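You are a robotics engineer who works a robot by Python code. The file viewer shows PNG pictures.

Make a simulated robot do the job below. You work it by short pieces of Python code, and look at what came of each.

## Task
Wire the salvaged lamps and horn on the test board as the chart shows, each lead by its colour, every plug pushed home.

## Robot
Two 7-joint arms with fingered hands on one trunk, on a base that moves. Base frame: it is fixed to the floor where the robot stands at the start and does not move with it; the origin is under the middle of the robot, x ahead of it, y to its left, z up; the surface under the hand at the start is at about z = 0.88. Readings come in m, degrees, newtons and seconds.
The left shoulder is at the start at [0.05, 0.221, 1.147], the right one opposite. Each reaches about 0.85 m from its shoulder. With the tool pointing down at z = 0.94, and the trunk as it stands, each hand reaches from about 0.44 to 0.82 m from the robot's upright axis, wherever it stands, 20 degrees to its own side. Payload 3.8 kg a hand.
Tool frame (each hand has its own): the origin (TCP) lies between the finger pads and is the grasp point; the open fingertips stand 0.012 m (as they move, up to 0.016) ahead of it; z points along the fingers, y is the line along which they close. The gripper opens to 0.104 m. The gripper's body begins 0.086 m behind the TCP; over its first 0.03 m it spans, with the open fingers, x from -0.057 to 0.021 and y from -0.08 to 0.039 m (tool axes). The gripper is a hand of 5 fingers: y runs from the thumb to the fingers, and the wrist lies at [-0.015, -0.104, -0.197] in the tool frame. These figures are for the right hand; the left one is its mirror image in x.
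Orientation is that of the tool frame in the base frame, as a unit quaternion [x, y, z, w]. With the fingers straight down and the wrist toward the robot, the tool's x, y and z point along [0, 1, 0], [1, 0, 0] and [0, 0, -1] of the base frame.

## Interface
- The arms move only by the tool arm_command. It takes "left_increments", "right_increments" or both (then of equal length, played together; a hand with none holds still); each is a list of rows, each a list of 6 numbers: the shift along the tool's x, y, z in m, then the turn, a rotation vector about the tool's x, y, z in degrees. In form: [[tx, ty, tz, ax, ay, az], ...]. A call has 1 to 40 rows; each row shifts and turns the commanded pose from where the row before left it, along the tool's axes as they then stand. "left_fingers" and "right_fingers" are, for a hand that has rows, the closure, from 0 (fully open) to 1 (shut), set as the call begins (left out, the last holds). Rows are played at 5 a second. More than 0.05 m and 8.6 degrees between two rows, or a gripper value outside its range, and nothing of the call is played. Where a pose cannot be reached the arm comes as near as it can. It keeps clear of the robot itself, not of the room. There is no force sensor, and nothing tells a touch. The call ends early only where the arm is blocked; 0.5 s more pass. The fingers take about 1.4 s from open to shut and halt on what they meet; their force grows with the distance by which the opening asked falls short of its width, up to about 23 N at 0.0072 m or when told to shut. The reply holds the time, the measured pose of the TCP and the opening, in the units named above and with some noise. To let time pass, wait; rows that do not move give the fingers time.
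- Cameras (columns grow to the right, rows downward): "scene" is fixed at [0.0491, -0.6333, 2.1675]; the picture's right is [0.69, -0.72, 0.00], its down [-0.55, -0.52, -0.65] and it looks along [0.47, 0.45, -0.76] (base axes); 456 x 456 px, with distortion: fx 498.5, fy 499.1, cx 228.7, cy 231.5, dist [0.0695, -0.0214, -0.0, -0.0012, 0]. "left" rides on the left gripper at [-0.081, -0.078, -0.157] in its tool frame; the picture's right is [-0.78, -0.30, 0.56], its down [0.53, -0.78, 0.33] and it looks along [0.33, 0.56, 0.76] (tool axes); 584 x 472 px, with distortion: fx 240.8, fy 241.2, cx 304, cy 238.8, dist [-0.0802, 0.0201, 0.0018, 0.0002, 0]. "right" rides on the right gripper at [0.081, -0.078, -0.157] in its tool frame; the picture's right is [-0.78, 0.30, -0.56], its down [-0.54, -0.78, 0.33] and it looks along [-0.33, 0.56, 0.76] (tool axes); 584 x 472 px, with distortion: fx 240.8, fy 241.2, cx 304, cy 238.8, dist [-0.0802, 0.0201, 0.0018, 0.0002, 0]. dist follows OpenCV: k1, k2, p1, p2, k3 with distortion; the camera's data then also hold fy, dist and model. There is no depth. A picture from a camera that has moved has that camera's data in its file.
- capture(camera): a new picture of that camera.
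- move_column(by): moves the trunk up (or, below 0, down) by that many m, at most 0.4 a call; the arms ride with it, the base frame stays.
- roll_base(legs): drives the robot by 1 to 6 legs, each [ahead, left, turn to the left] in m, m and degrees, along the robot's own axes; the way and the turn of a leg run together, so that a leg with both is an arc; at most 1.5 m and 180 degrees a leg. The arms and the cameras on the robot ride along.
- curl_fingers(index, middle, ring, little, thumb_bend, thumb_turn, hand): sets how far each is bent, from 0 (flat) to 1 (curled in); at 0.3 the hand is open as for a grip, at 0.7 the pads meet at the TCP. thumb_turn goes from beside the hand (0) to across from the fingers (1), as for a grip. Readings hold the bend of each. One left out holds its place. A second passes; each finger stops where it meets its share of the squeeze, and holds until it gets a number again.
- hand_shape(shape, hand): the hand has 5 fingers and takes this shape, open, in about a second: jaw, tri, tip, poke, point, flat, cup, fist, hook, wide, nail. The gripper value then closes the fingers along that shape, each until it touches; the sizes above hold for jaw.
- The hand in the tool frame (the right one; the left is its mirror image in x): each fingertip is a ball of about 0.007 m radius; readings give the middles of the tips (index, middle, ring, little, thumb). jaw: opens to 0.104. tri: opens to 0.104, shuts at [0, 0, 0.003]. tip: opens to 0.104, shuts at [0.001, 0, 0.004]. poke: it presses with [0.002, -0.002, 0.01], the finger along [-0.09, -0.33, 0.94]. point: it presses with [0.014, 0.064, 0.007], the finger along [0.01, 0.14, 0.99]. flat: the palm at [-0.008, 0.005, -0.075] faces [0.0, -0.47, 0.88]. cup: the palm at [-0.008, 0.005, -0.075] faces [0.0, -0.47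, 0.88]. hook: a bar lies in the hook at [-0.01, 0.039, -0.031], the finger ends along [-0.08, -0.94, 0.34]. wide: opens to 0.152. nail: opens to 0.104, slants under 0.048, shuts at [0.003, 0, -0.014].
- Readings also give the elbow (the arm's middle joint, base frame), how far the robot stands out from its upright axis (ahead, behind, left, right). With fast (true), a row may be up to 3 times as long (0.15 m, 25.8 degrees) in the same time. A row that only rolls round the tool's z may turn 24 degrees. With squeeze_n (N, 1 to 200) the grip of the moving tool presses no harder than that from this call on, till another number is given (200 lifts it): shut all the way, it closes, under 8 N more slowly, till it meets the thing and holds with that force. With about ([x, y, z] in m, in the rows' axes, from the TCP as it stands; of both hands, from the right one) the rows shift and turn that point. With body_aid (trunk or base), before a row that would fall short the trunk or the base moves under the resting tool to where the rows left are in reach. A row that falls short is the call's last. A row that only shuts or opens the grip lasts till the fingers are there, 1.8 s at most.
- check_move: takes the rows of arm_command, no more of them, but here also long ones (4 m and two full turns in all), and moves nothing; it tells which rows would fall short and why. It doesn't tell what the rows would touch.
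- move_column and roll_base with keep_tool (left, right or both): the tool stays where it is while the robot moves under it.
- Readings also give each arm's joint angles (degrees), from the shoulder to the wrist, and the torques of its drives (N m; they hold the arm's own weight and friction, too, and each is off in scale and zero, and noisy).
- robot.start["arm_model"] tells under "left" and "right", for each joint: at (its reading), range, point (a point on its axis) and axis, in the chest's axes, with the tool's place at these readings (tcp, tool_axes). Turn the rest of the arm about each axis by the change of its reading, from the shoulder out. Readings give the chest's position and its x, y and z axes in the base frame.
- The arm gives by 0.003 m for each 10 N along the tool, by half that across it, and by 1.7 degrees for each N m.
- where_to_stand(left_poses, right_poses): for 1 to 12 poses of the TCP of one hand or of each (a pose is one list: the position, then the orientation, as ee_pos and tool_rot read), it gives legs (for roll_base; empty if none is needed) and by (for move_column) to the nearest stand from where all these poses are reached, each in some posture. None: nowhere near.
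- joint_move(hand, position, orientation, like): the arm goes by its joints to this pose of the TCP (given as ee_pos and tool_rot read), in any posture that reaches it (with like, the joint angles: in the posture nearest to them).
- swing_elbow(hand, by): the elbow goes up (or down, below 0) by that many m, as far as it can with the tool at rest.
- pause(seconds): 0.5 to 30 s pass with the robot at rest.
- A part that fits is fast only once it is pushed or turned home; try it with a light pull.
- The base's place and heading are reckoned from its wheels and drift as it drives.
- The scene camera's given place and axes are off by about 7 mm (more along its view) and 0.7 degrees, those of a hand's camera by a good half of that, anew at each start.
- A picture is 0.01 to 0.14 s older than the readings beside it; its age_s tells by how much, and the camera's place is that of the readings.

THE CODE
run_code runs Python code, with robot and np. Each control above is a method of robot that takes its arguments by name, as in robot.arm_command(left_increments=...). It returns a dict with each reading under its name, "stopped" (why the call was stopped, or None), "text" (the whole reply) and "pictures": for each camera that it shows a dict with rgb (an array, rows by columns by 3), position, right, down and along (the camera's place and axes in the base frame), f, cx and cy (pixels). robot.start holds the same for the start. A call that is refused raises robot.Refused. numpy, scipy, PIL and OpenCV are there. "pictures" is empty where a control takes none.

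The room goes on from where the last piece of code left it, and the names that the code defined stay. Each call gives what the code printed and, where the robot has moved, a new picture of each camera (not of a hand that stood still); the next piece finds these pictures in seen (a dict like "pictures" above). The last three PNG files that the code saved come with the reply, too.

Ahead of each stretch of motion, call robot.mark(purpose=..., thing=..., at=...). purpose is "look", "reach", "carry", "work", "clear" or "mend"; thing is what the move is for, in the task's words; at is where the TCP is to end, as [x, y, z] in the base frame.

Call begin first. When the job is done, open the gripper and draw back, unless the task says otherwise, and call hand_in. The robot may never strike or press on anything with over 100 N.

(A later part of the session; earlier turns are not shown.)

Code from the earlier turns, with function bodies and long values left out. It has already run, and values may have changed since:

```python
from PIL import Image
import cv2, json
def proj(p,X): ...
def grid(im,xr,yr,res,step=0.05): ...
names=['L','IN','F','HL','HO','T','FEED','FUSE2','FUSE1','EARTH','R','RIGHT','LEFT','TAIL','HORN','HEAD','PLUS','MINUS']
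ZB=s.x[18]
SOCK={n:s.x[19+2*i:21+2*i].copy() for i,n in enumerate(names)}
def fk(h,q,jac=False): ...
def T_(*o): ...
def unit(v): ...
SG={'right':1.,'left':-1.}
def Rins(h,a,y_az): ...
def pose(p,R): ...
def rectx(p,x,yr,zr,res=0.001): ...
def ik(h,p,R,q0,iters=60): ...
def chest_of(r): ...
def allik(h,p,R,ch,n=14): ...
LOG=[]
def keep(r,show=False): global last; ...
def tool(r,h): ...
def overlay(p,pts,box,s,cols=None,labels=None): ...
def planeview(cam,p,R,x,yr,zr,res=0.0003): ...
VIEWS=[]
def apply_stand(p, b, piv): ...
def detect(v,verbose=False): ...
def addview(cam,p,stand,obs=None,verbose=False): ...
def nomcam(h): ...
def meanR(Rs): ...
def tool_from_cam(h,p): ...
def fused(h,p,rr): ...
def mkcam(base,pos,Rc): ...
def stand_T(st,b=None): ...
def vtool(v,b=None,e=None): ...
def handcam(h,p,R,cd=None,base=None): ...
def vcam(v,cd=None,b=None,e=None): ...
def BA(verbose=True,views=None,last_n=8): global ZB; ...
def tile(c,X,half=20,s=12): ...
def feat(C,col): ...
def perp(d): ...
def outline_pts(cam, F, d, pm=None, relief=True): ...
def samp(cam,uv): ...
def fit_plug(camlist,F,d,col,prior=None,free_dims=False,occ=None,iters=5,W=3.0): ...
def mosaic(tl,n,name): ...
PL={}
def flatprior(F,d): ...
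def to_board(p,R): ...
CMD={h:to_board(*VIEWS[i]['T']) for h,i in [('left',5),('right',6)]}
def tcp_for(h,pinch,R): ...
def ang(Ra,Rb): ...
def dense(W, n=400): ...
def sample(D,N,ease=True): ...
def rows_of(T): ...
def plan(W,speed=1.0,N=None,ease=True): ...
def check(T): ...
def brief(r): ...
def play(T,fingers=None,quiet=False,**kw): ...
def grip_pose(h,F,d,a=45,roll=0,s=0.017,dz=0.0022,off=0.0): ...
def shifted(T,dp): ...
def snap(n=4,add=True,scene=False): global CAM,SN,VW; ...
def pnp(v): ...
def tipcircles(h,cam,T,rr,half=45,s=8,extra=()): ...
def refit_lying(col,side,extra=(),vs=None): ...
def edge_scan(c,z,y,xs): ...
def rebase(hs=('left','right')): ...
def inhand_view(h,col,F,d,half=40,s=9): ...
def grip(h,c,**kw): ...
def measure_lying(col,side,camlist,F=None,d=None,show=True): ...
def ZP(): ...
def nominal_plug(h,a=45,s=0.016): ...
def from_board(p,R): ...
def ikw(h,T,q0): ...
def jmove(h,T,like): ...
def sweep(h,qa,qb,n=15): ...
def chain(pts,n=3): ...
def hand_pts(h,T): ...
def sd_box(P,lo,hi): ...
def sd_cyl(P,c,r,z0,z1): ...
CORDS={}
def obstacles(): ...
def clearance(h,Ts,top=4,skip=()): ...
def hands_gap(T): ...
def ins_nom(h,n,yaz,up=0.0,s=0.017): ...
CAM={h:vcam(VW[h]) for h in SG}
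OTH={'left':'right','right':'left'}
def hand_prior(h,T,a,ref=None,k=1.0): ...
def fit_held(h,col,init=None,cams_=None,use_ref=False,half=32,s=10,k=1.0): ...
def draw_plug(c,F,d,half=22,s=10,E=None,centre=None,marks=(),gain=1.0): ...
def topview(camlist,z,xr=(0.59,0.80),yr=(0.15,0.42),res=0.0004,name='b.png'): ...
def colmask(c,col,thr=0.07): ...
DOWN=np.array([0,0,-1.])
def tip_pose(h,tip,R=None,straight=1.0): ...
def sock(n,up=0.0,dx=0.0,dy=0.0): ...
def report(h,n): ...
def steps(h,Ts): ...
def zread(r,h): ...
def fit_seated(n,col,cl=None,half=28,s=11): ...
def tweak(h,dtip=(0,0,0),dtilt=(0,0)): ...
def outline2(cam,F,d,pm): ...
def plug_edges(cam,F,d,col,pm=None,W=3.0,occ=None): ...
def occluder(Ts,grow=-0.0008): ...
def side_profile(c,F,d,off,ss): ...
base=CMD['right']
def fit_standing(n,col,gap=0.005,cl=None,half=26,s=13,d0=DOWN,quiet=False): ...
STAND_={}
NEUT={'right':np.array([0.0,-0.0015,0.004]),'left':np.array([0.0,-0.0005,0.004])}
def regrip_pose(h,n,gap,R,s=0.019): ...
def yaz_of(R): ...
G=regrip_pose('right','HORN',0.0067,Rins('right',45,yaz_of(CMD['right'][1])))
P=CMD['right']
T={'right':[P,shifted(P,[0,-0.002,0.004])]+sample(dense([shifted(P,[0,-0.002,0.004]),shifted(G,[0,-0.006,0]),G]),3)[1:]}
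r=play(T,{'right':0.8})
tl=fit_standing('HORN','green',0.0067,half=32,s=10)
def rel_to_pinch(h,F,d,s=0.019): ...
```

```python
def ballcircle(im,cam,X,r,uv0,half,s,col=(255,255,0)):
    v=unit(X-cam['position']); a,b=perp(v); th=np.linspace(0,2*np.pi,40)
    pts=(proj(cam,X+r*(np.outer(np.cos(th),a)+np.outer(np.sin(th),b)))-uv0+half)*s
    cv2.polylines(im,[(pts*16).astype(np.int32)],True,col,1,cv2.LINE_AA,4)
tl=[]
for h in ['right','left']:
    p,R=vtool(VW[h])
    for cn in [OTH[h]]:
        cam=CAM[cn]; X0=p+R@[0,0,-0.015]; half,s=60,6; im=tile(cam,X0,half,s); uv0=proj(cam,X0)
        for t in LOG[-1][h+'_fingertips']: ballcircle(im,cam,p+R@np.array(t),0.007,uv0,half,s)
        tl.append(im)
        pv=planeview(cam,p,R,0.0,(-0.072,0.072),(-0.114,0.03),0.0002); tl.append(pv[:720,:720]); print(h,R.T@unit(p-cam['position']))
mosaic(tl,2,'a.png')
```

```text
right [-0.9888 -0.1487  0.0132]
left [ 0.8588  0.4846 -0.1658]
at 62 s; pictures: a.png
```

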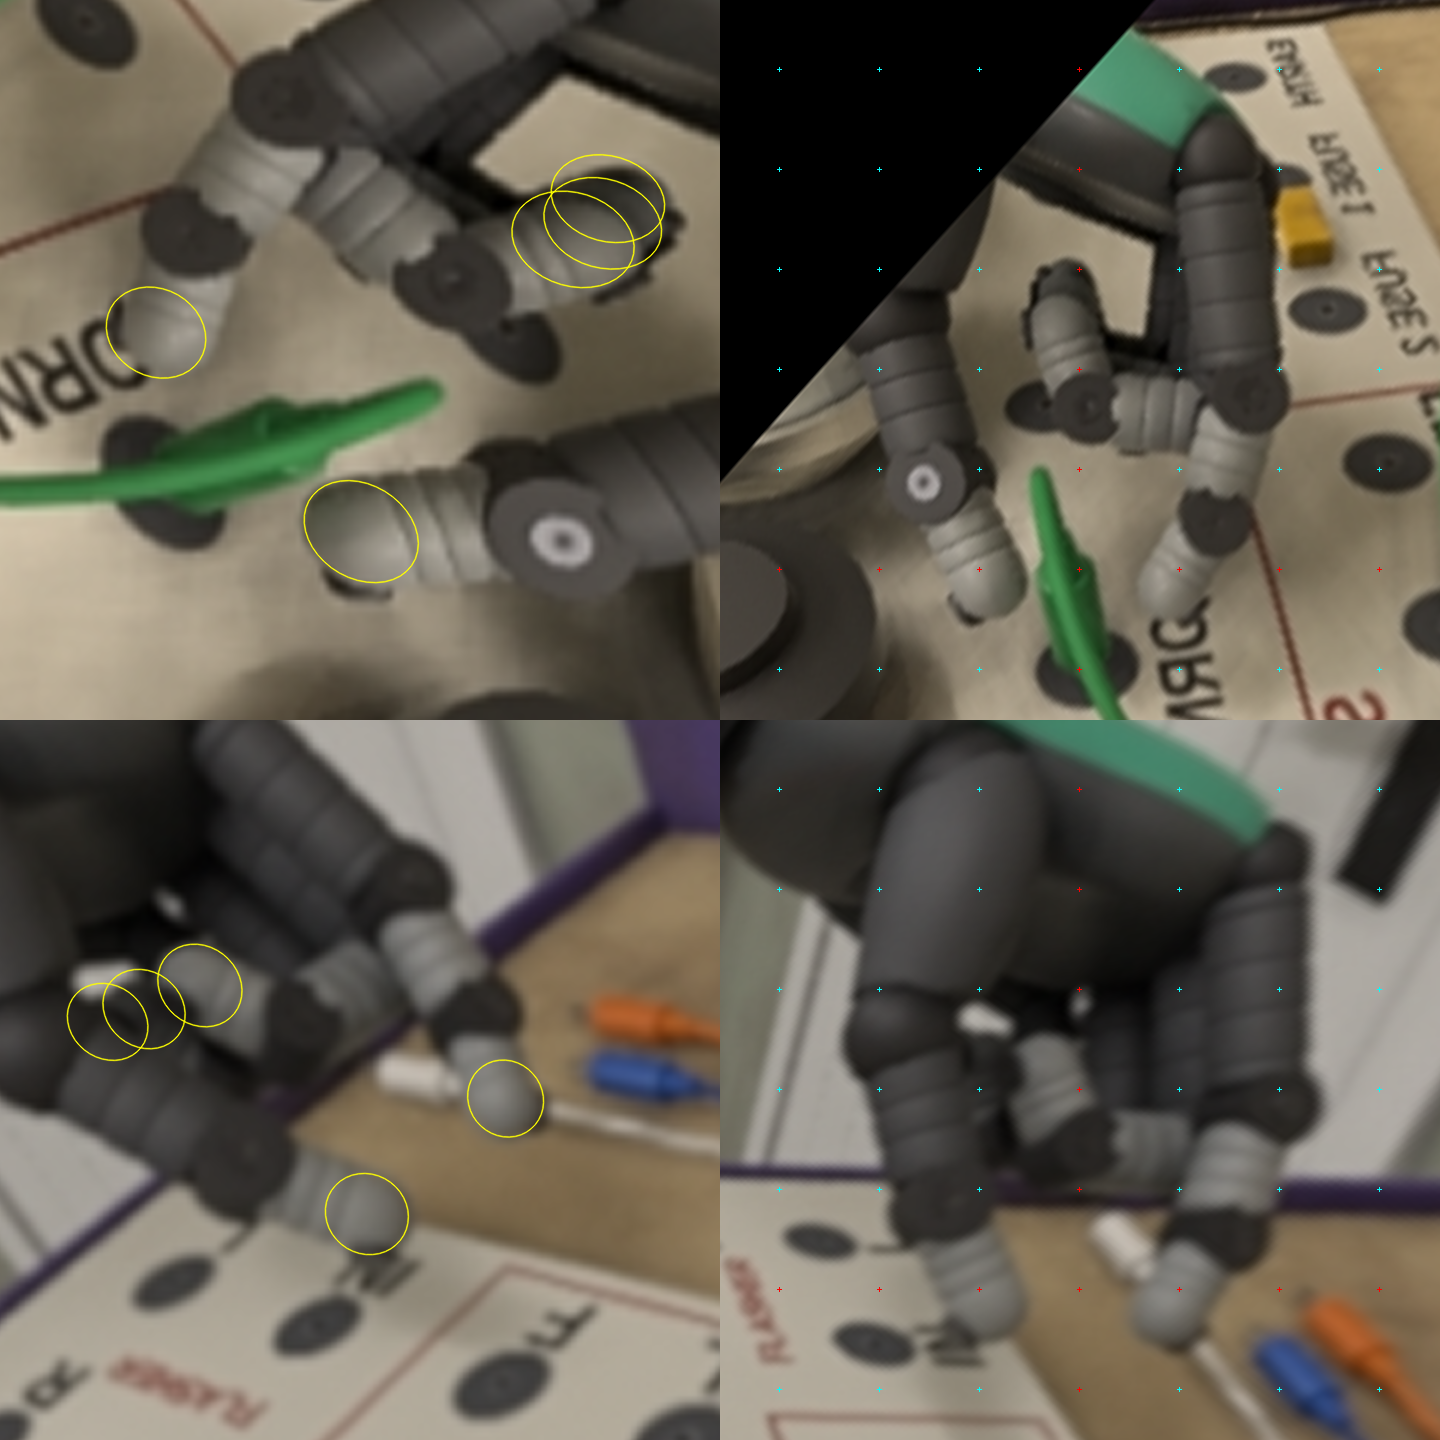

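```python
HS=[]
NM='thumb'; chain([((0,-.0125,.003),.0075),((0,-.024,-.017),.0085),((0,-.033,-.052),.011),((0,-.030,-.095),.015)])
NM='index'; chain([((0,.0115,.004),.007),((.001,.022,-.009),.007),((.003,.031,-.033),.008),((.007,.028,-.078),.010)])
NM='middle'; chain([((-.011,.028,-.078),.009),((-.011,.027,-.031),.008),((-.010,.002,-.032),.0075),((-.009,-.004,-.050),.007)])
NM='ring'; chain([((-.028,.026,-.078),.009),((-.027,.024,-.033),.008),((-.026,0,-.035),.0075),((-.025,-.007,-.056),.007)])
NM='little'; chain([((-.045,.020,-.082),.009),((-.043,.019,-.042),.008),((-.039,-.003,-.043),.0075),((-.037,-.008,-.062),.007)])
NM='palm'
for x in (-.044,-.025,-.007,.010): chain([((x,.022,-.082),.013),((x,-.040,-.122),.015)],5)
NM='wrist'; chain([((-.015,-.055,-.135),.035),((-.015,-.104,-.197),.05)])
NM='camera'; chain([((.084,-.084,-.165),.019),((.02,-.085,-.17),.008)])
HP=np.array([s[0] for s in HS]); HR=np.array([s[1] for s in HS]); HN=np.array([s[2] for s in HS])
NEUT={'right':np.array([0.0,-0.001,0.003]),'left':np.array([0.0,-0.0005,0.003])}
def fwd(h,R): return unit(np.cross(R[:,1],DOWN))*SG[h]     # level direction in which the fingers point
rebase(['right']); P=CMD['right']; G=shifted(P,fwd('right',P[1])*0.0016); print(fwd('right',P[1]))
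r=play({'right':[P,G,G,G]},{'right':1.0},squeeze_n=20)
robot.mark(purpose='work',thing='green plug into HORN',at=(G[0]-[0,0,0.007]).tolist())
r=play(steps('right',[shifted(G,[0,0,-z]) for z in (0.004,0.008,0.011,0.014,0.016)])); snap(add=False); print(r['right_joint torques'])
DROP=[(CAM['left'],[0,1])]
tl=fit_standing('HORN','green',0.001,half=32,s=10); DROP=[]
rel_to_pinch('right',*STAND_['HORN']); mosaic(tl,2,'a.png')
```

```text
[-0.2151  0.9766  0.    ]
t 63.6 stopped None chest [0.2059, 0.246, 1.064]
right pos [0.6365 0.2353 0.9409] err mm [-0.9 -1.6  0.2] deg 0.22 open 0.0051 q [104, 64, -87, 128, -102, 37, -105] elbow [0.4, -0.22, 1.06] tips [0.0013, 0.009, 0.0038] [-0.0007, -0.0112, 0.0031]
left pos [0.7198 0.3842 0.9713] err mm [-0.7  1.2  0.4] deg 0.24 open 0.021 q [87, 70, -62, 117, 86, -48, 61] elbow [0.37, 0.73, 1.03] tips [0.0003, 0.0187, 0.004] [-0.0001, -0.0191, 0.0028]
t 65.0 stopped None chest [0.2033, 0.2454, 1.0652]
right pos [0.6397 0.235  0.9342] err mm [ 2.3 -1.9  9.5] deg 0.86 open 0.0052 q [103, 64, -88, 128, -103, 36, -105] elbow [0.4, -0.22, 1.05] tips [0.0013, 0.009, 0.0038] [0.0033, -0.0107, 0.0032]
left pos [0.7188 0.3838 0.9707] err mm [-1.7  0.8 -0.2] deg 0.24 open 0.021 q [87, 70, -62, 117, 85, -48, 61] elbow [0.37, 0.73, 1.03] tips [0.0003, 0.0187, 0.004] [-0.0001, -0.0191, 0.0028]
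right sockets ['L', 'IN', 'F', 'HL', 'R', 'RIGHT', 'LEFT', 'TAIL'] e [-0.8 -0.6  0.2] [-0.02  0.02 -0.02] rms 0.06 | true-cmd [ 1.7 -2.2 10.1] [ 0.65 -0.6  -0.16]
left sockets ['HL', 'T', 'FEED', 'FUSE2', 'EARTH', 'RIGHT', 'LEFT', 'TAIL'] e [ 0.1 -0.3  0.2] [ 0.04  0.04 -0.04] rms 0.09 | true-cmd [-1.7  0.2  0.4] [ 0.16  0.09 -0.05]
[2.99, -1.28, 0.29, 1.93, 0.06, 1.68, -0.52]
HORN green face - socket mm [0.8 0.6 4.8] tilt [ 0.8 -3.1] [27, 32] [0.26 0.3  0.26 0.62 0.6 ] 0.52
   plug rel. to pads mm: along -3.2 y -0.6 outward 1.2
at 65 s; pictures: scene, right, a.png
```

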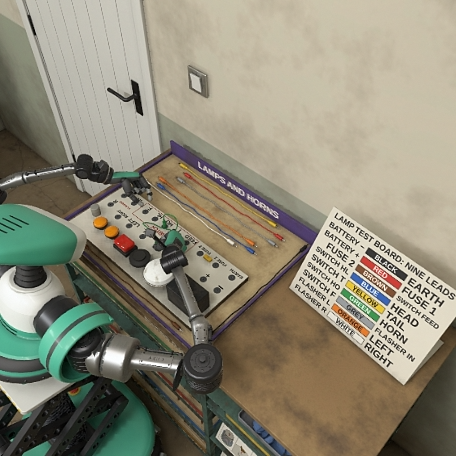

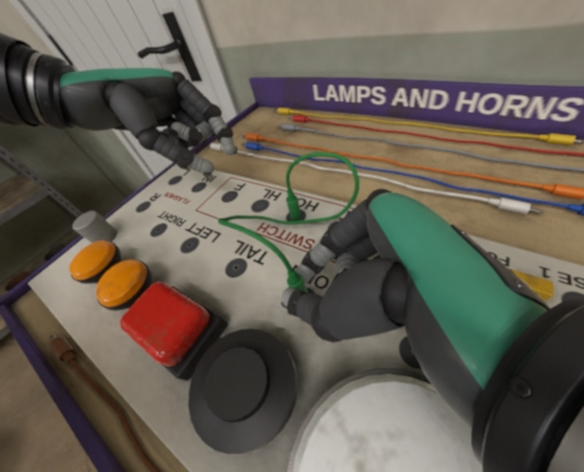

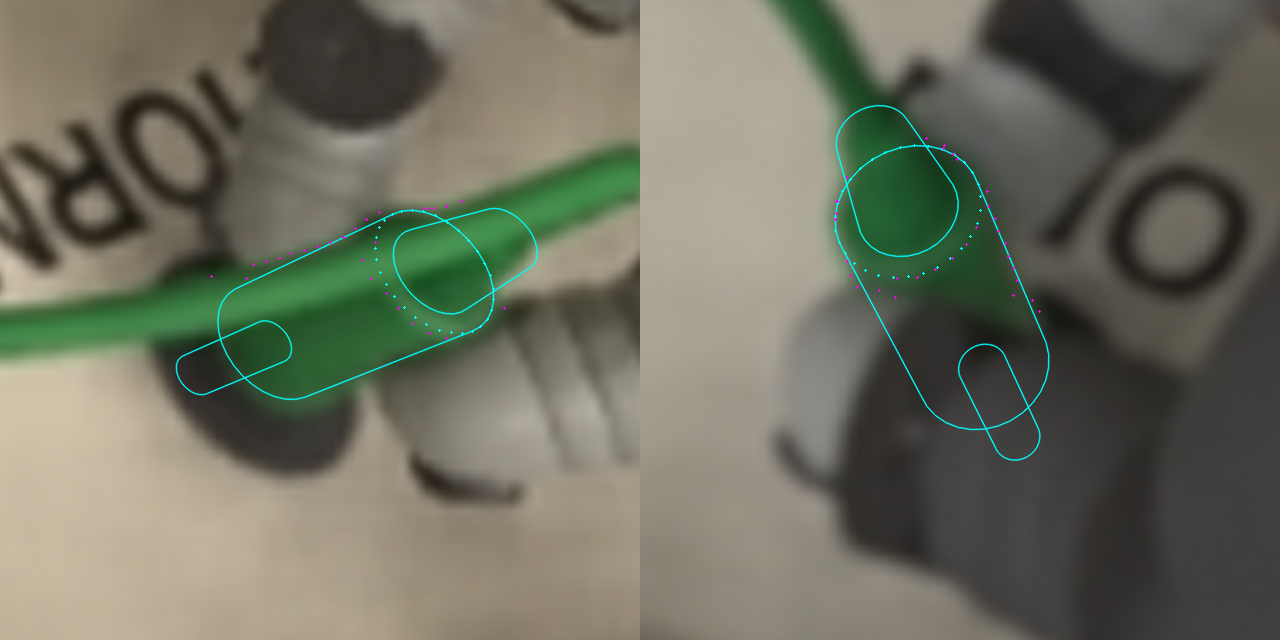

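```python
G=CMD['right']
r=play(steps('right',[shifted(G,[-0.001,0.0007,-0.002]),shifted(G,[-0.0015,0.001,-0.005])])); snap(add=False); print(r['right_joint torques'])
DROP=[(CAM['left'],[0,-1])]
tl=fit_standing('HORN','green',0.001,half=32,s=10); DROP=[]
rel_to_pinch('right',*STAND_['HORN']); mosaic(tl,2,'a.png')
```

```text
t 65.8 stopped None chest [0.2031, 0.2441, 1.0663]
right pos [0.6394 0.2332 0.9318] err mm [ 3.5 -4.7 12.1] deg 1.12 open 0.0062 q [103, 64, -89, 128, -104, 34, -105] elbow [0.4, -0.22, 1.06] tips [0.0013, 0.009, 0.0038] [0.0052, -0.0111, 0.0021]
left pos [0.7187 0.3837 0.9706] err mm [-1.8  0.7 -0.3] deg 0.24 open 0.021 q [87, 70, -62, 117, 85, -47, 61] elbow [0.37, 0.73, 1.03] tips [0.0003, 0.0187, 0.004] [-0.0001, -0.0191, 0.0028]
right sockets ['L', 'IN', 'F', 'HL', 'R', 'RIGHT', 'LEFT', 'TAIL'] e [ 0.1  0.7 -0.1] [-0.05  0.02 -0.04] rms 0.04 | true-cmd [ 2.5 -3.7 11.5] [ 0.66 -0.75  0.2 ]
left sockets ['HL', 'T', 'FEED', 'FUSE2', 'EARTH', 'RIGHT', 'LEFT', 'TAIL'] e [ 0.2 -0.4  0.2] [ 0.05  0.04 -0.03] rms 0.1 | true-cmd [-1.7  0.1  0.5] [ 0.17  0.09 -0.04]
[1.53, -2.13, -1.33, 2.55, 0.11, 2.12, -0.5]
HORN green face - socket mm [-0.1  0.5  3.9] tilt [-1.7 -3.5] [30, 31] [0.2  0.25 0.2  0.61 0.53] 0.52
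   plug rel. to pads mm: along -5.9 y 0.3 outward 1.6
at 66 s; pictures: scene, right, a.png
```

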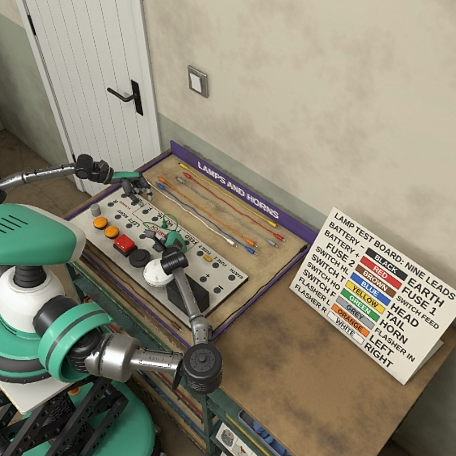

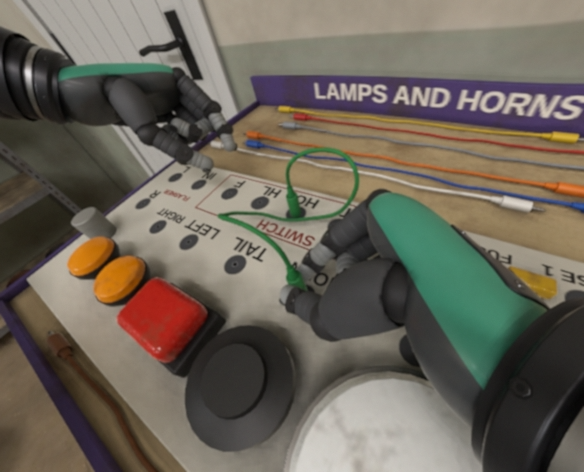

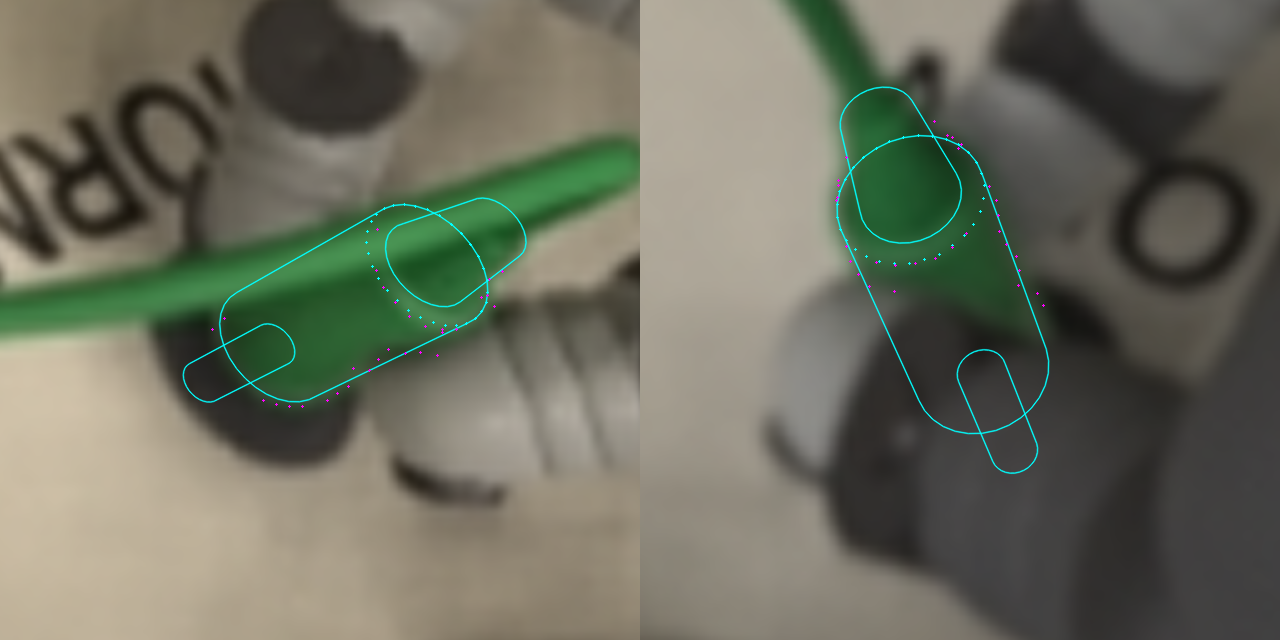

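```python
def force(h,r,r0):
    cp,cR=chest_of(r); p,R,J,P=fk(h,np.radians(r[h+'_joint angles']),True)
    dt=np.array(r[h+'_joint torques'])-np.array(r0[h+'_joint torques']); w=1/np.array([.6,.5,.5,.4,.2,.3,.1])
    Fc,*_=np.linalg.lstsq(J[:3].T*w[:,None],dt*w,rcond=None)
    return (cR@Fc).round(1),(dt-J[:3].T@Fc).round(1)
idx=[i for i,r_ in enumerate(LOG) if r_['clock']>49]
ref={h:None for h in SG}
for i in idx: print(i,LOG[i]['clock'],LOG[i]['right_joint torques'],LOG[i]['left_joint torques'])
r0=[r_ for r_ in LOG if abs(r_['clock']-62.4)<0.1][0]
for r_ in LOG[-3:]: print('right',force('right',r_,r0))
r0=[r_ for r_ in LOG if abs(r_['clock']-49.8)<0.1][0]
for r_ in LOG:
    if 51<r_['clock']<55.5: print('left',r_['clock'],force('left',r_,r0))
```

```text
25 49.8 [9.88, -0.33, 8.69, -0.52, 0.06, -1.1, -0.01] [11.42, 1.11, 8.36, 1.02, -0.31, 0.8, 0.05]
26 51.3 [10.02, -0.95, 8.59, -0.06, -0.03, -1.05, 0.03] [9.97, 1.57, 6.46, 0.79, -0.12, 0.15, -0.1]
27 52.9 [9.84, -0.83, 8.47, -0.17, -0.02, -1.08, 0.01] [6.53, 1.63, 2.94, 0.32, -0.04, -0.79, -0.32]
28 53.5 [9.92, -0.75, 8.44, -0.31, -0.09, -1.09, 0.04] [5.84, 1.68, 2.32, 0.28, 0.02, -0.99, -0.36]
29 54.2 [10.41, -0.49, 8.58, -0.12, 0.02, -1.02, 0.03] [6.54, 0.63, 3.07, 1.57, 0.17, -0.41, -0.27]
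30 55.0 [9.42, -0.53, 8.29, -0.21, -0.11, -1.1, 0.04] [12.62, -2.26, 9.45, 3.44, 0.47, 1.9, 0.13]
31 56.7 [10.15, -0.78, 8.47, -0.16, -0.03, -1.06, 0.02] [9.93, 2.14, 8.56, -0.13, 0.05, 0.87, -0.06]
32 57.3 [9.7, -1.06, 7.63, -0.43, 0.0, -0.58, 0.0] [10.15, 1.37, 8.28, 0.07, -0.05, 0.89, -0.04]
33 58.2 [10.35, -0.71, 8.6, 0.03, 0.02, -1.14, 0.04] [10.71, 1.93, 8.24, 0.01, -0.06, 0.87, -0.02]
34 59.7 [8.25, -0.42, 6.85, 0.39, -0.08, -0.47, -0.08] [10.44, 1.9, 8.43, 0.23, -0.05, 0.86, 0.01]
35 61.1 [7.38, -2.91, 5.57, 3.4, 0.35, -0.44, -0.07] [10.31, 1.87, 8.34, 0.01, -0.03, 0.87, -0.01]
36 62.4 [9.38, -0.09, 8.3, -0.27, -0.08, -1.09, -0.01] [10.28, 1.81, 8.27, 0.05, -0.02, 0.89, -0.04]
37 63.6 [10.16, -0.96, 8.59, -0.55, -0.26, -1.13, 0.06] [10.52, 1.85, 8.42, 0.01, -0.07, 0.89, 0.0]
38 65.0 [2.99, -1.28, 0.29, 1.93, 0.06, 1.68, -0.52] [10.43, 1.73, 8.37, 0.24, -0.02, 0.85, -0.01]
39 65.8 [1.53, -2.13, -1.33, 2.55, 0.11, 2.12, -0.5] [11.05, 1.98, 8.52, 0.42, 0.01, 0.79, 0.02]
right (array([ 2. ,  2.5, -0.1]), array([ 0.6, -0.3, -0. ,  0. , -0.1,  0.3,  0. ]))
right (array([ -3.4,   1.5, -16.5]), array([ 0.5,  0. , -0.4,  0.3, -0.2, -0. ,  0. ]))
right (array([ -3.8,   3.7, -20. ]), array([ 0.5,  0.1, -0.5,  0.3, -0.2,  0. ,  0.1]))
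left 51.3 (array([-0.8,  0.8, -3.4]), array([ 0.2,  0. , -0.2, -0.1,  0.1,  0.1, -0. ]))
left 52.9 (array([  0.3,  -0.4, -10.8]), array([ 0.2,  0.1, -0.2, -0.1,  0.1,  0.2, -0. ]))
left 53.5 (array([  0.1,  -0.5, -12.1]), array([ 0.1,  0.1, -0.2, -0.1,  0.1,  0.2, -0. ]))
left 54.2 (array([ -1.2,  -2.1, -10. ]), array([ 0. ,  0.2, -0.2,  0. , -0. ,  0.3, -0. ]))
left 55.0 (array([-2.1, -5.5,  2.8]), array([ 0.2, -0.2,  0.1, -0.1,  0.1, -0.1, -0.1]))
at 66 s; pictures: none, as the robot has not moved
```

```python
R0={'right':[r_ for r_ in LOG if abs(r_['clock']-62.4)<0.1][0]}
G=CMD['right']
r=play(steps('right',[shifted(G,[0.001,-0.001,0]),shifted(G,[0.002,-0.002,0])])); snap(add=False); print(force('right',r,R0['right']))
DROP=[(CAM['left'],[0,-1])]
tl=fit_standing('HORN','green',0.001,half=32,s=10); DROP=[]
rel_to_pinch('right',*STAND_['HORN']); mosaic(tl,2,'a.png')
```

```text
t 66.5 stopped None chest [0.2028, 0.2443, 1.0662]
right pos [0.6398 0.233  0.9315] err mm [ 1.9 -2.9 11.8] deg 1.02 open 0.0062 q [103, 64, -89, 128, -103, 34, -106] elbow [0.4, -0.22, 1.06] tips [0.0013, 0.009, 0.0038] [0.0052, -0.0111, 0.0021]
left pos [0.7189 0.3832 0.9724] err mm [-1.6  0.2  1.5] deg 0.24 open 0.021 q [87, 70, -62, 117, 85, -48, 61] elbow [0.37, 0.73, 1.03] tips [0.0003, 0.0187, 0.004] [-0.0001, -0.0191, 0.0028]
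right sockets ['L', 'IN', 'F', 'HL', 'HO', 'R', 'RIGHT', 'LEFT', 'TAIL'] e [-0.5  0.7  0.3] [-0.07 -0.04  0.02] rms 0.06 | true-cmd [ 1.  -1.7 11.2] [ 0.66 -0.72  0.28]
left sockets ['HL', 'T', 'FEED', 'FUSE2', 'EARTH', 'RIGHT', 'LEFT', 'TAIL'] e [-0.4  0.5 -0.5] [ 0.01  0.01 -0.03] rms 0.1 | true-cmd [-2.   0.3  1. ] [ 0.17  0.11 -0.04]
(array([ -0.8,   2.8, -18.1]), array([ 0.4,  0.1, -0.3,  0.1, -0. , -0. ,  0.1]))
HORN green face - socket mm [0.  0.5 3.8] tilt [-2.2 -3.5] [30, 32] [0.2  0.24 0.2  0.58 0.51] 0.58
   plug rel. to pads mm: along -6.1 y 0.0 outward 1.6
at 67 s; pictures: scene, a.png
```

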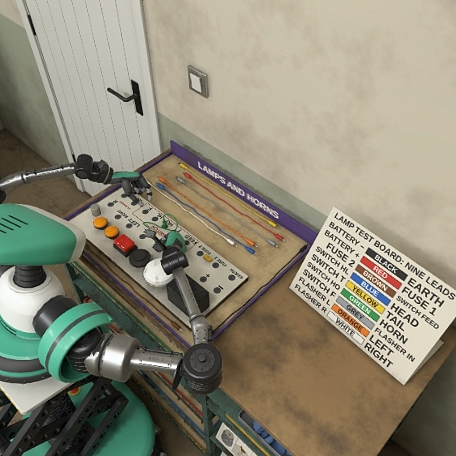

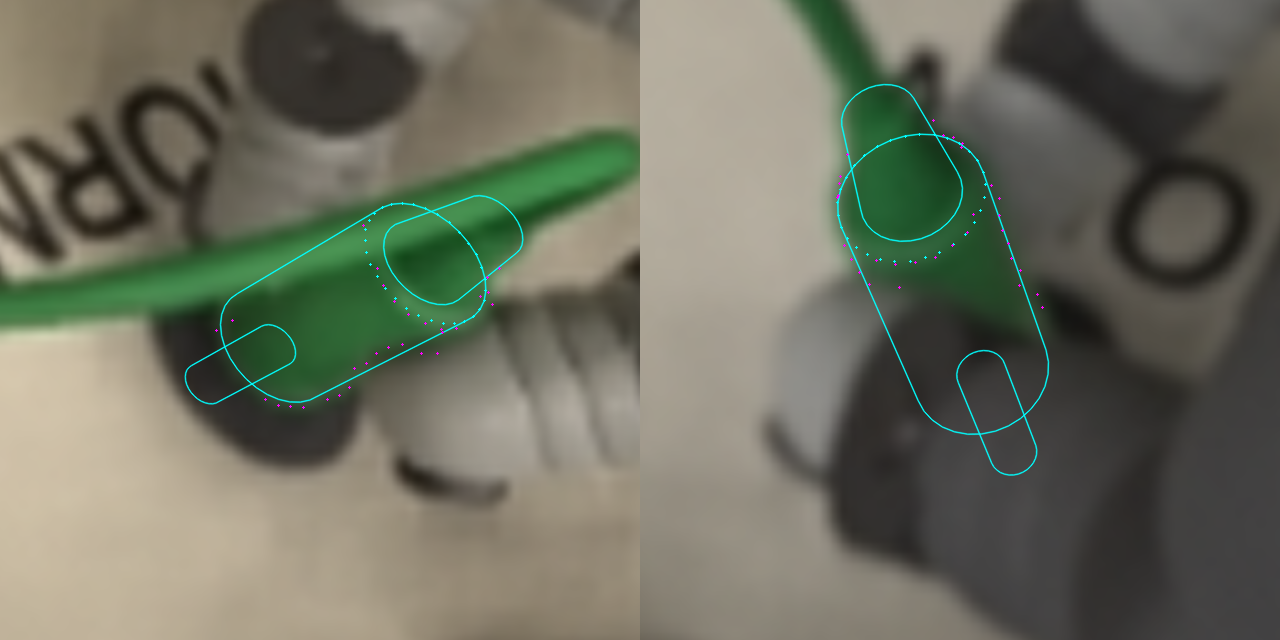

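```python
G=CMD['right']
r=play(steps('right',[shifted(G,[-0.0005,-0.0015,-0.0005]),shifted(G,[-0.001,-0.003,-0.001])])); snap(add=False); print(force('right',r,R0['right']))
DROP=[(CAM['left'],[0,-1])]
tl=fit_standing('HORN','green',0.002,half=32,s=10); DROP=[]
rel_to_pinch('right',*STAND_['HORN']); mosaic(tl,2,'a.png')
```

```text
t 67.0 stopped None chest [0.2048, 0.2469, 1.0655]
right pos [0.639  0.2334 0.9272] err mm [2.1 0.5 8.5] deg 0.93 open 0.0062 q [103, 64, -89, 128, -103, 34, -106] elbow [0.4, -0.22, 1.05] tips [0.0013, 0.009, 0.0038] [0.0052, -0.0111, 0.0021]
left pos [0.7179 0.3839 0.9713] err mm [-2.6  0.9  0.4] deg 0.24 open 0.021 q [87, 70, -62, 117, 85, -48, 61] elbow [0.36, 0.73, 1.03] tips [0.0003, 0.0187, 0.004] [-0.0001, -0.0191, 0.0028]
right sockets ['L', 'IN', 'F', 'HL', 'HO', 'R', 'RIGHT', 'LEFT', 'TAIL'] e [-0.4  0.4 -0.1] [-0.07 -0.    0.04] rms 0.09 | true-cmd [2.  0.3 8.8] [ 0.56 -0.57  0.33]
left sockets ['HL', 'T', 'FEED', 'FUSE2', 'EARTH', 'RIGHT', 'LEFT', 'TAIL'] e [ 0.8  0.3 -0.2] [-0.    0.01 -0.04] rms 0.11 | true-cmd [-1.4  0.9  0.6] [ 0.15  0.1  -0.02]
(array([ -3. ,  -0. , -14.3]), array([ 0.4,  0.1, -0.3,  0.2, -0.2, -0. ,  0. ]))
HORN green face - socket mm [ 0.1 -0.2  0.1] tilt [-1.7 -2.7] [30, 31] [0.19 0.27 0.2  0.65 0.53] 0.48
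   plug rel. to pads mm: along -5.8 y -0.1 outward 1.7
at 67 s; pictures: scene, right, a.png
```

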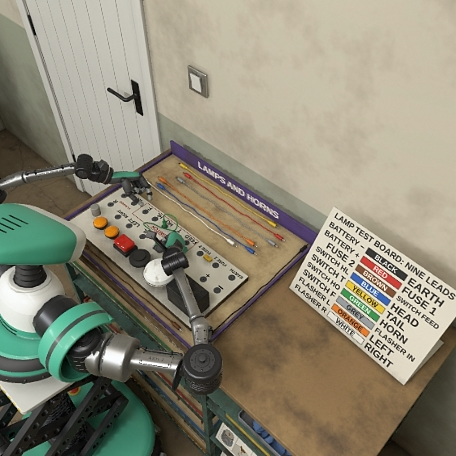

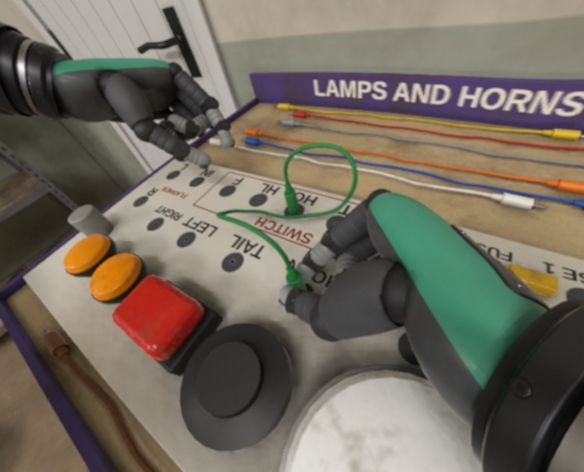

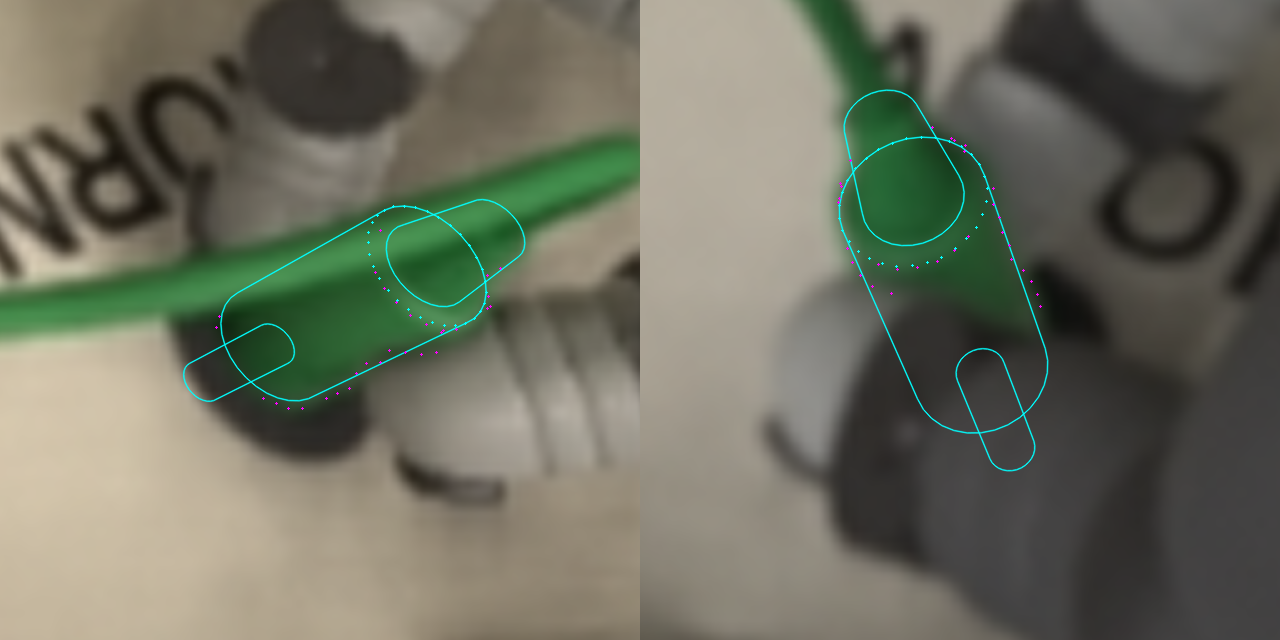

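```python
G=CMD['right']
r=play(steps('right',[shifted(G,[0.0005,0.001,0.007]),shifted(G,[0.001,0.002,0.0135])])); snap(add=False); print(force('right',r,R0['right']))
DROP=[(CAM['left'],[0,-1])]
tl=fit_standing('HORN','green',0.000,half=32,s=10); DROP=[]
mosaic(tl,2,'a.png')
```

```text
t 68.0 stopped None chest [0.2059, 0.2454, 1.0659]
right pos [0.6379 0.2327 0.9309] err mm [-0.  -2.2 -1.3] deg 0.38 open 0.005 q [104, 64, -89, 128, -102, 36, -106] elbow [0.4, -0.22, 1.05] tips [0.0011, 0.0089, 0.0045] [0.0016, -0.0112, 0.0033]
left pos [0.7201 0.3835 0.9716] err mm [-0.4  0.5  0.7] deg 0.24 open 0.021 q [87, 70, -62, 117, 85, -48, 61] elbow [0.37, 0.73, 1.03] tips [0.0003, 0.0187, 0.004] [-0.0001, -0.0191, 0.0028]
right sockets ['L', 'IN', 'F', 'HL', 'R', 'RIGHT', 'LEFT', 'TAIL'] e [0.5 1.2 0.3] [-0.05  0.   -0.04] rms 0.03 | true-cmd [ 0.4 -1.  -1.5] [-0.08  0.16  0.29]
left sockets ['HL', 'T', 'FEED', 'FUSE2', 'EARTH', 'RIGHT', 'LEFT', 'TAIL'] e [ 0.2  0.6 -0.1] [-0.03  0.04  0.02] rms 0.1 | true-cmd [-0.4  0.6  0.9] [ 0.16  0.09 -0.04]
(array([0.8, 2.5, 6.7]), array([ 0.3, -0.2,  0.1,  0.1, -0.1,  0.2, -0. ]))
HORN green face - socket mm [-0.  -0.3  0.4] tilt [-1.7 -2.5] [29, 31] [0.17 0.29 0.22 0.7  0.48] 0.52
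at 68 s; pictures: scene, right, a.png
```

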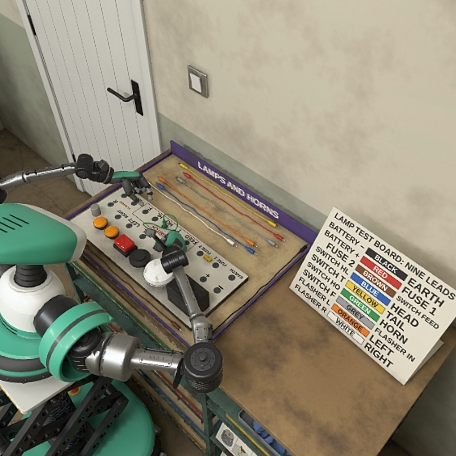

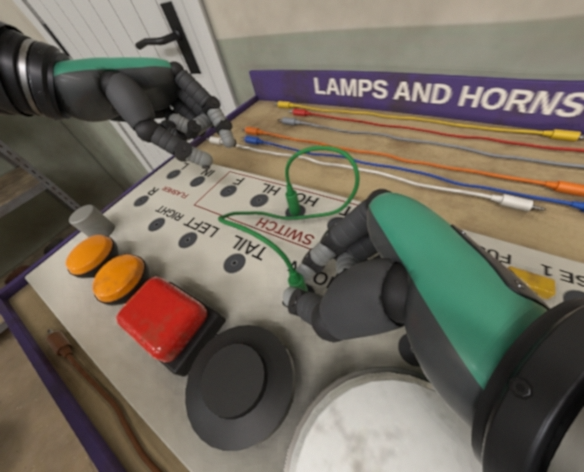

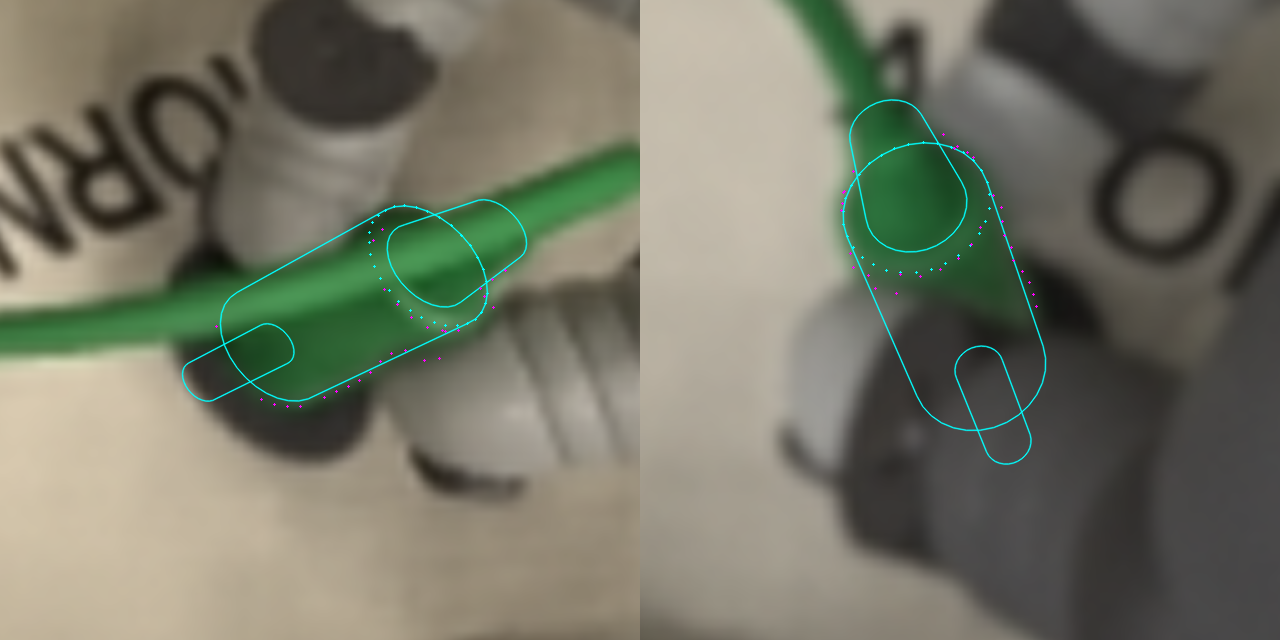

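```python
JOBS={'white':('R','RIGHT'),'blue':('HL','HEAD'),'orange':('L','LEFT'),'grey':('IN','F'),'red':('PLUS','FUSE1'),'yellow':('TAIL','T'),'brown':('FEED','FUSE2'),'black':('MINUS','EARTH')}
for n in names:
    WIRED=set(names)-{n}
    for h in ['left','right']:
        s_=''
        for y in [-40,-20,0,15,30,45]:
            R=Rins(h,42,y*SG[h]); c=clearance(h,regrip_pose(h,n,0,R,0.015),1,skip=('board',))[0]; s_+=' %4d:%3d %-11s'%(y,c[0],c[1][-11:])
        print('%-6s%-6s'%(n,h),s_)
WIRED={'HO','HORN'}
```

```text
L     left     -40:  8 plug R       -20: 16 plug R         0: 25 plug R        15: 28 tray          30: 28 tray          45: 28 tray       
L     right    -40: -3 plug IN      -20: -6 plug IN        0: -8 plug IN       15:  0 plug IN       30:  8 plug IN       45:  4 plug IN    
IN    left     -40: -3 plug L       -20: -6 plug L         0: -8 plug L        15:  0 plug L        30:  7 plug L        45:  3 plug L     
IN    right    -40:  0 plug F       -20: -8 plug F         0:-11 plug F        15:  0 plug F        30: 10 plug F        45:  8 plug F     
F     left     -40:  1 plug IN      -20: -8 plug IN        0:-11 plug IN       15:  0 plug IN       30: 10 plug IN       45:  8 plug IN    
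F     right    -40: -4 plug HL      -20:-10 plug HL        0: -9 plug HL       15:  0 plug HL       30:  5 plug HL       45:  1 plug HL    
HL    left     -40: -4 plug F       -20:-10 plug F         0: -9 plug F        15:  0 plug F        30:  5 plug F        45:  0 plug F     
HL    right    -40: -4 plug HO      -20:-10 plug HO        0: -9 plug HO       15:  0 plug HO       30:  4 plug HO       45:  0 plug HO    
HO    left     -40: -4 plug HL      -20:-10 plug HL        0: -9 plug HL       15:  0 plug HL       30:  4 plug HL       45:  0 plug HL    
HO    right    -40: -4 plug T       -20:-10 plug T         0: -9 plug T        15:  0 plug T        30:  5 plug T        45:  1 plug T     
T     left     -40: -4 plug HO      -20:-10 plug HO        0: -9 plug HO       15:  0 plug HO       30:  5 plug HO       45:  0 plug HO    
T     right    -40: -3 plug FEED    -20: -6 plug FEED      0: -8 plug FEED     15:  0 plug FEED     30:  8 plug FEED     45:  4 plug FEED  
FEED  left     -40: -3 plug T       -20: -6 plug T         0: -8 plug T        15:  0 plug T        30:  8 plug T        45:  4 plug T     
FEED  right    -40:  4 plug FUSE2   -20:-11 plug FUSE2     0: -7 plug FUSE2    15:  0 plug FUSE2    30: 13 plug FUSE2    45: 11 plug FUSE2 
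FUSE2 left     -40:  4 fuse         -20:-11 plug FEED      0: -7 plug FEED     15:  0 plug FEED     30:  6 fuse          45:  3 fuse       
FUSE2 right    -40:  2 battery      -20: -8 plug FUSE1     0: -5 plug FUSE1    15:  1 plug FUSE1    30:  3 fuse          45:  1 fuse       
FUSE1 left     -40:  4 fuse         -20: -8 plug FUSE2     0: -5 plug FUSE2    15:  1 plug FUSE2    30:  5 fuse          45:  2 fuse       
FUSE1 right    -40:  2 battery      -20: -8 plug EARTH     0: -5 plug EARTH    15:  1 plug EARTH    30:  8 fuse          45:  5 fuse       
EARTH left     -40:  1 battery      -20: -8 plug FUSE1     0: -5 plug FUSE1    15:  1 plug FUSE1    30: 16 plug FUSE1    45: 14 plug FUSE1 
EARTH right    -40:  8 battery      -20: 20 plug MINUS     0: 28 tray          15: 28 tray          30: 28 tray          45: 28 tray       
R     left     -40:  3 can          -20: 11 can            0: 21 can           15: 16 plug L        30: 11 plug L        45:  4 plug L     
R     right    -40: -7 plug RIGHT   -20: -6 plug RIGHT     0:  3 plug RIGHT    15:  8 plug IN       30: -7 plug IN       45:  4 plug IN    
RIGHT left     -40:-10 can          -20: -7 can            0:-11 plug R        15: -5 plug R        30: -1 plug R        45:  4 plug L     
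RIGHT right    -40: -3 indL         -20: -8 plug LEFT      0:-11 plug LEFT     15:  0 plug LEFT     30:  9 plug F        45: -2 plug F     
LEFT  left     -40: -5 indR         -20: -8 plug RIGHT     0:-11 plug RIGHT    15:  0 plug RIGHT    30:  4 plug IN       45:  5 plug IN    
LEFT  right    -40: -9 tail         -20: -8 plug TAIL      0: -5 plug TAIL     15:  1 plug TAIL     30: 14 plug HL       45: -3 plug HL    
TAIL  left     -40:  0 indL         -20: -8 plug LEFT      0: -5 plug LEFT     15:  1 plug LEFT     30:  7 plug F        45:  3 plug HL    
TAIL  right    -40: -5 horn         -20: -6 plug HORN      0: -2 plug HORN     15:  2 plug HORN     30:  3 plug T        45:  5 plug T     
HORN  left     -40: -9 tail         -20: -6 plug TAIL      0: -2 plug TAIL     15:  2 plug TAIL     30:  6 plug HO       45: -1 plug HO    
HORN  right    -40:-14 headlamp     -20: -4 headlamp       0:  5 plug HEAD     15: 12 plug HEAD     30:  9 plug FEED     45: -2 plug FEED  
HEAD  left     -40:-17 headlamp     -20:-12 headlamp       0: -3 headlamp      15:  3 headlamp      30:  9 headlamp      45: -3 plug FEED  
HEAD  right    -40:-16 headlamp     -20:-19 battery        0: -8 battery       15:  1 headlamp      30:  7 headlamp      45:  5 plug FUSE2 
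PLUS  left     -40:-12 battery      -20:  0 battery        0: 11 plug HEAD     15:  7 plug FUSE2    30:  2 plug FUSE2    45:  0 fuse       
PLUS  right    -40:-22 battery      -20: -8 plug MINUS     0:-11 plug MINUS    15:  0 plug MINUS    30: -5 plug EARTH    45:  4 plug EARTH 
MINUS left     -40:-22 battery      -20: -8 plug PLUS      0:-11 plug PLUS     15:  0 plug PLUS     30: -2 plug FUSE1    45:  6 plug FUSE1 
MINUS right    -40:-11 battery      -20:  1 battery        0: 15 battery       15: 20 plug EARTH    30: 16 plug EARTH    45:  8 plug EARTH
at 68 s; pictures: none, as the robot has not moved
```

```python
def cord_mask(c,col):
    I=c['f32'] if 'f32' in c else c['rgb'].astype(np.float32); Rr,Gg,Bb=I[...,0],I[...,1],I[...,2]; s=I.sum(2)+1
    if col=='green': m=(Gg>1.22*Rr)&(Gg>1.32*Bb)
    elif col=='blue': m=(Bb>1.15*Rr)&(Bb>1.1*Gg)&(Gg>Rr*0.95)
    elif col=='orange': m=(Rr>1.5*Gg)&(Gg>1.45*Bb)&(Rr<2.4*Gg)
    elif col=='red': m=(Rr>2.0*Gg)&(Gg<1.5*Bb)
    elif col=='yellow': m=(Gg>1.7*Bb)&(Rr<1.4*Gg)&(Rr>Gg)
    else: m=np.zeros(s.shape,bool)
    return m.astype(np.float32)
def carve(col,cl,lo,hi,res=0.002):
    g=np.stack(np.meshgrid(*[np.arange(a,b,res) for a,b in zip(lo,hi)],indexing='ij'),-1).reshape(-1,3)
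    for c in cl:
        m=cord_mask(c,col); uv=np.round(proj(c,g)).astype(int); H,W=m.shape
        ok=(uv[:,0]>=0)&(uv[:,0]<W)&(uv[:,1]>=0)&(uv[:,1]<H); v=np.zeros(len(g)); v[ok]=m[uv[ok,1],uv[ok,0]]; g=g[v>0.5]
    return g
def plot_map(name='b.png',Ts=None,xr=(0.48,1.0),yr=(-0.13,0.58),res=0.0006):
    im=np.full((int((xr[1]-xr[0])/res),int((yr[1]-yr[0])/res),3),235,np.uint8); P=lambda X:(int((yr[1]-X[1])/res),int((xr[1]-X[0])/res))
    cv2.rectangle(im,P([.506,-.052]),P([.7543,.542]),(120,120,120),1)
    for n in names: cv2.circle(im,P(SOCK[n]),int(.0055/res),(0,0,0),-1 if n in WIRED else 1); cv2.putText(im,n,(P(SOCK[n])[0]-15,P(SOCK[n])[1]+25),0,0.4,(0,0,0),1)
    for n,C in CORDS.items():
        for X in C[np.argsort(C[:,2])]:
            t=np.clip((X[2]-ZB)/0.08,0,1); cv2.circle(im,P(X),2,(int(255*t),60,int(255*(1-t))),-1)
    Image.fromarray(grid(im,xr,yr,res)).save(name)
C=carve('green',[CAM['left'],CAM['right']],[0.6,0.17,ZB],[0.79,0.38,ZB+0.1]); CORDS['green']=C; print(len(C),C.min(0),C.max(0))
plot_map('a.png',xr=(0.58,0.82),yr=(0.12,0.42),res=0.0004)
for col in ['white','blue','orange','grey','red','yellow']:
    for side in ['left','right']:
        F,d=PL[col,side]; cl=[c for c in [CAM['left'],CAM['right'],vcam(VIEWS[13]),vcam(VIEWS[12]),vcam(VIEWS[9] if side=='left' else VIEWS[8])] if 10<proj(c,F)[0]<574 and 10<proj(c,F)[1]<462]
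        f=fit_plug(cl,F,d,col,prior=lambda F,d:np.array([(F[2]-ZP())/0.0002,d[2]/0.005]),W=2.5); print(col,side,f['F'],((f['F']-F)*1e3).round(1),round(np.degrees(np.arctan2(f['d'][1],f['d'][0])),1),f['n'],round(f['rms'],2)); PL[col,side]=(f['F'],f['d'])
```

```text
2593 [0.632  0.204  0.9121] [0.742  0.328  1.0121]
white left [0.829 0.547 0.897] [ 1.6 -0.8  0.3] 85.2 [18, 51, 50, 48] 0.58
white right [0.8292 0.0771 0.8969] [ 0.2 -1.   0.2] -85.5 [49, 40, 47, 48] 0.52
blue left [0.8464 0.4749 0.8971] [ 1.4 -0.6  0.3] 89.7 [0, 42, 40, 40] 0.28
blue right [0.8467 0.0073 0.8969] [ 0.5 -0.5  0.7] -94.9 [51, 49, 48] 0.48
orange left [0.8752 0.4974 0.8943] [ 3.9  0.8 -1.7] 89.2 [3, 44, 40, 40] 0.51
orange right [0.873  0.027  0.8959] [ 3.6 -3.1 -0.7] -96.8 [51, 49, 49] 0.53
grey left [0.9192 0.4463 0.897 ] [ 1.8 -0.1 -0.1] 90.9 [38, 42, 40, 40] 0.41
grey right [ 0.9192 -0.0224  0.8972] [ 0.1 -1.   0.6] -97.4 [48, 48, 48] 0.58
red left [0.9536 0.444  0.8973] [ 1.7 -0.8  0.9] 89.1 [40, 42, 40, 40] 0.31
red right [ 0.9561 -0.0251  0.896 ] [ 1.7 -1.5  0.3] -97.9 [51, 50, 50] 0.47
yellow left [0.9852 0.4969 0.8942] [ 5.2  0.8 -2.5] 94.5 [39, 50, 40, 40] 0.58
yellow right [0.9858 0.0282 0.8966] [-1.3 -1.6  0.6] -99.3 [51, 36, 48, 40] 0.51
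at 68 s; pictures: a.png
```

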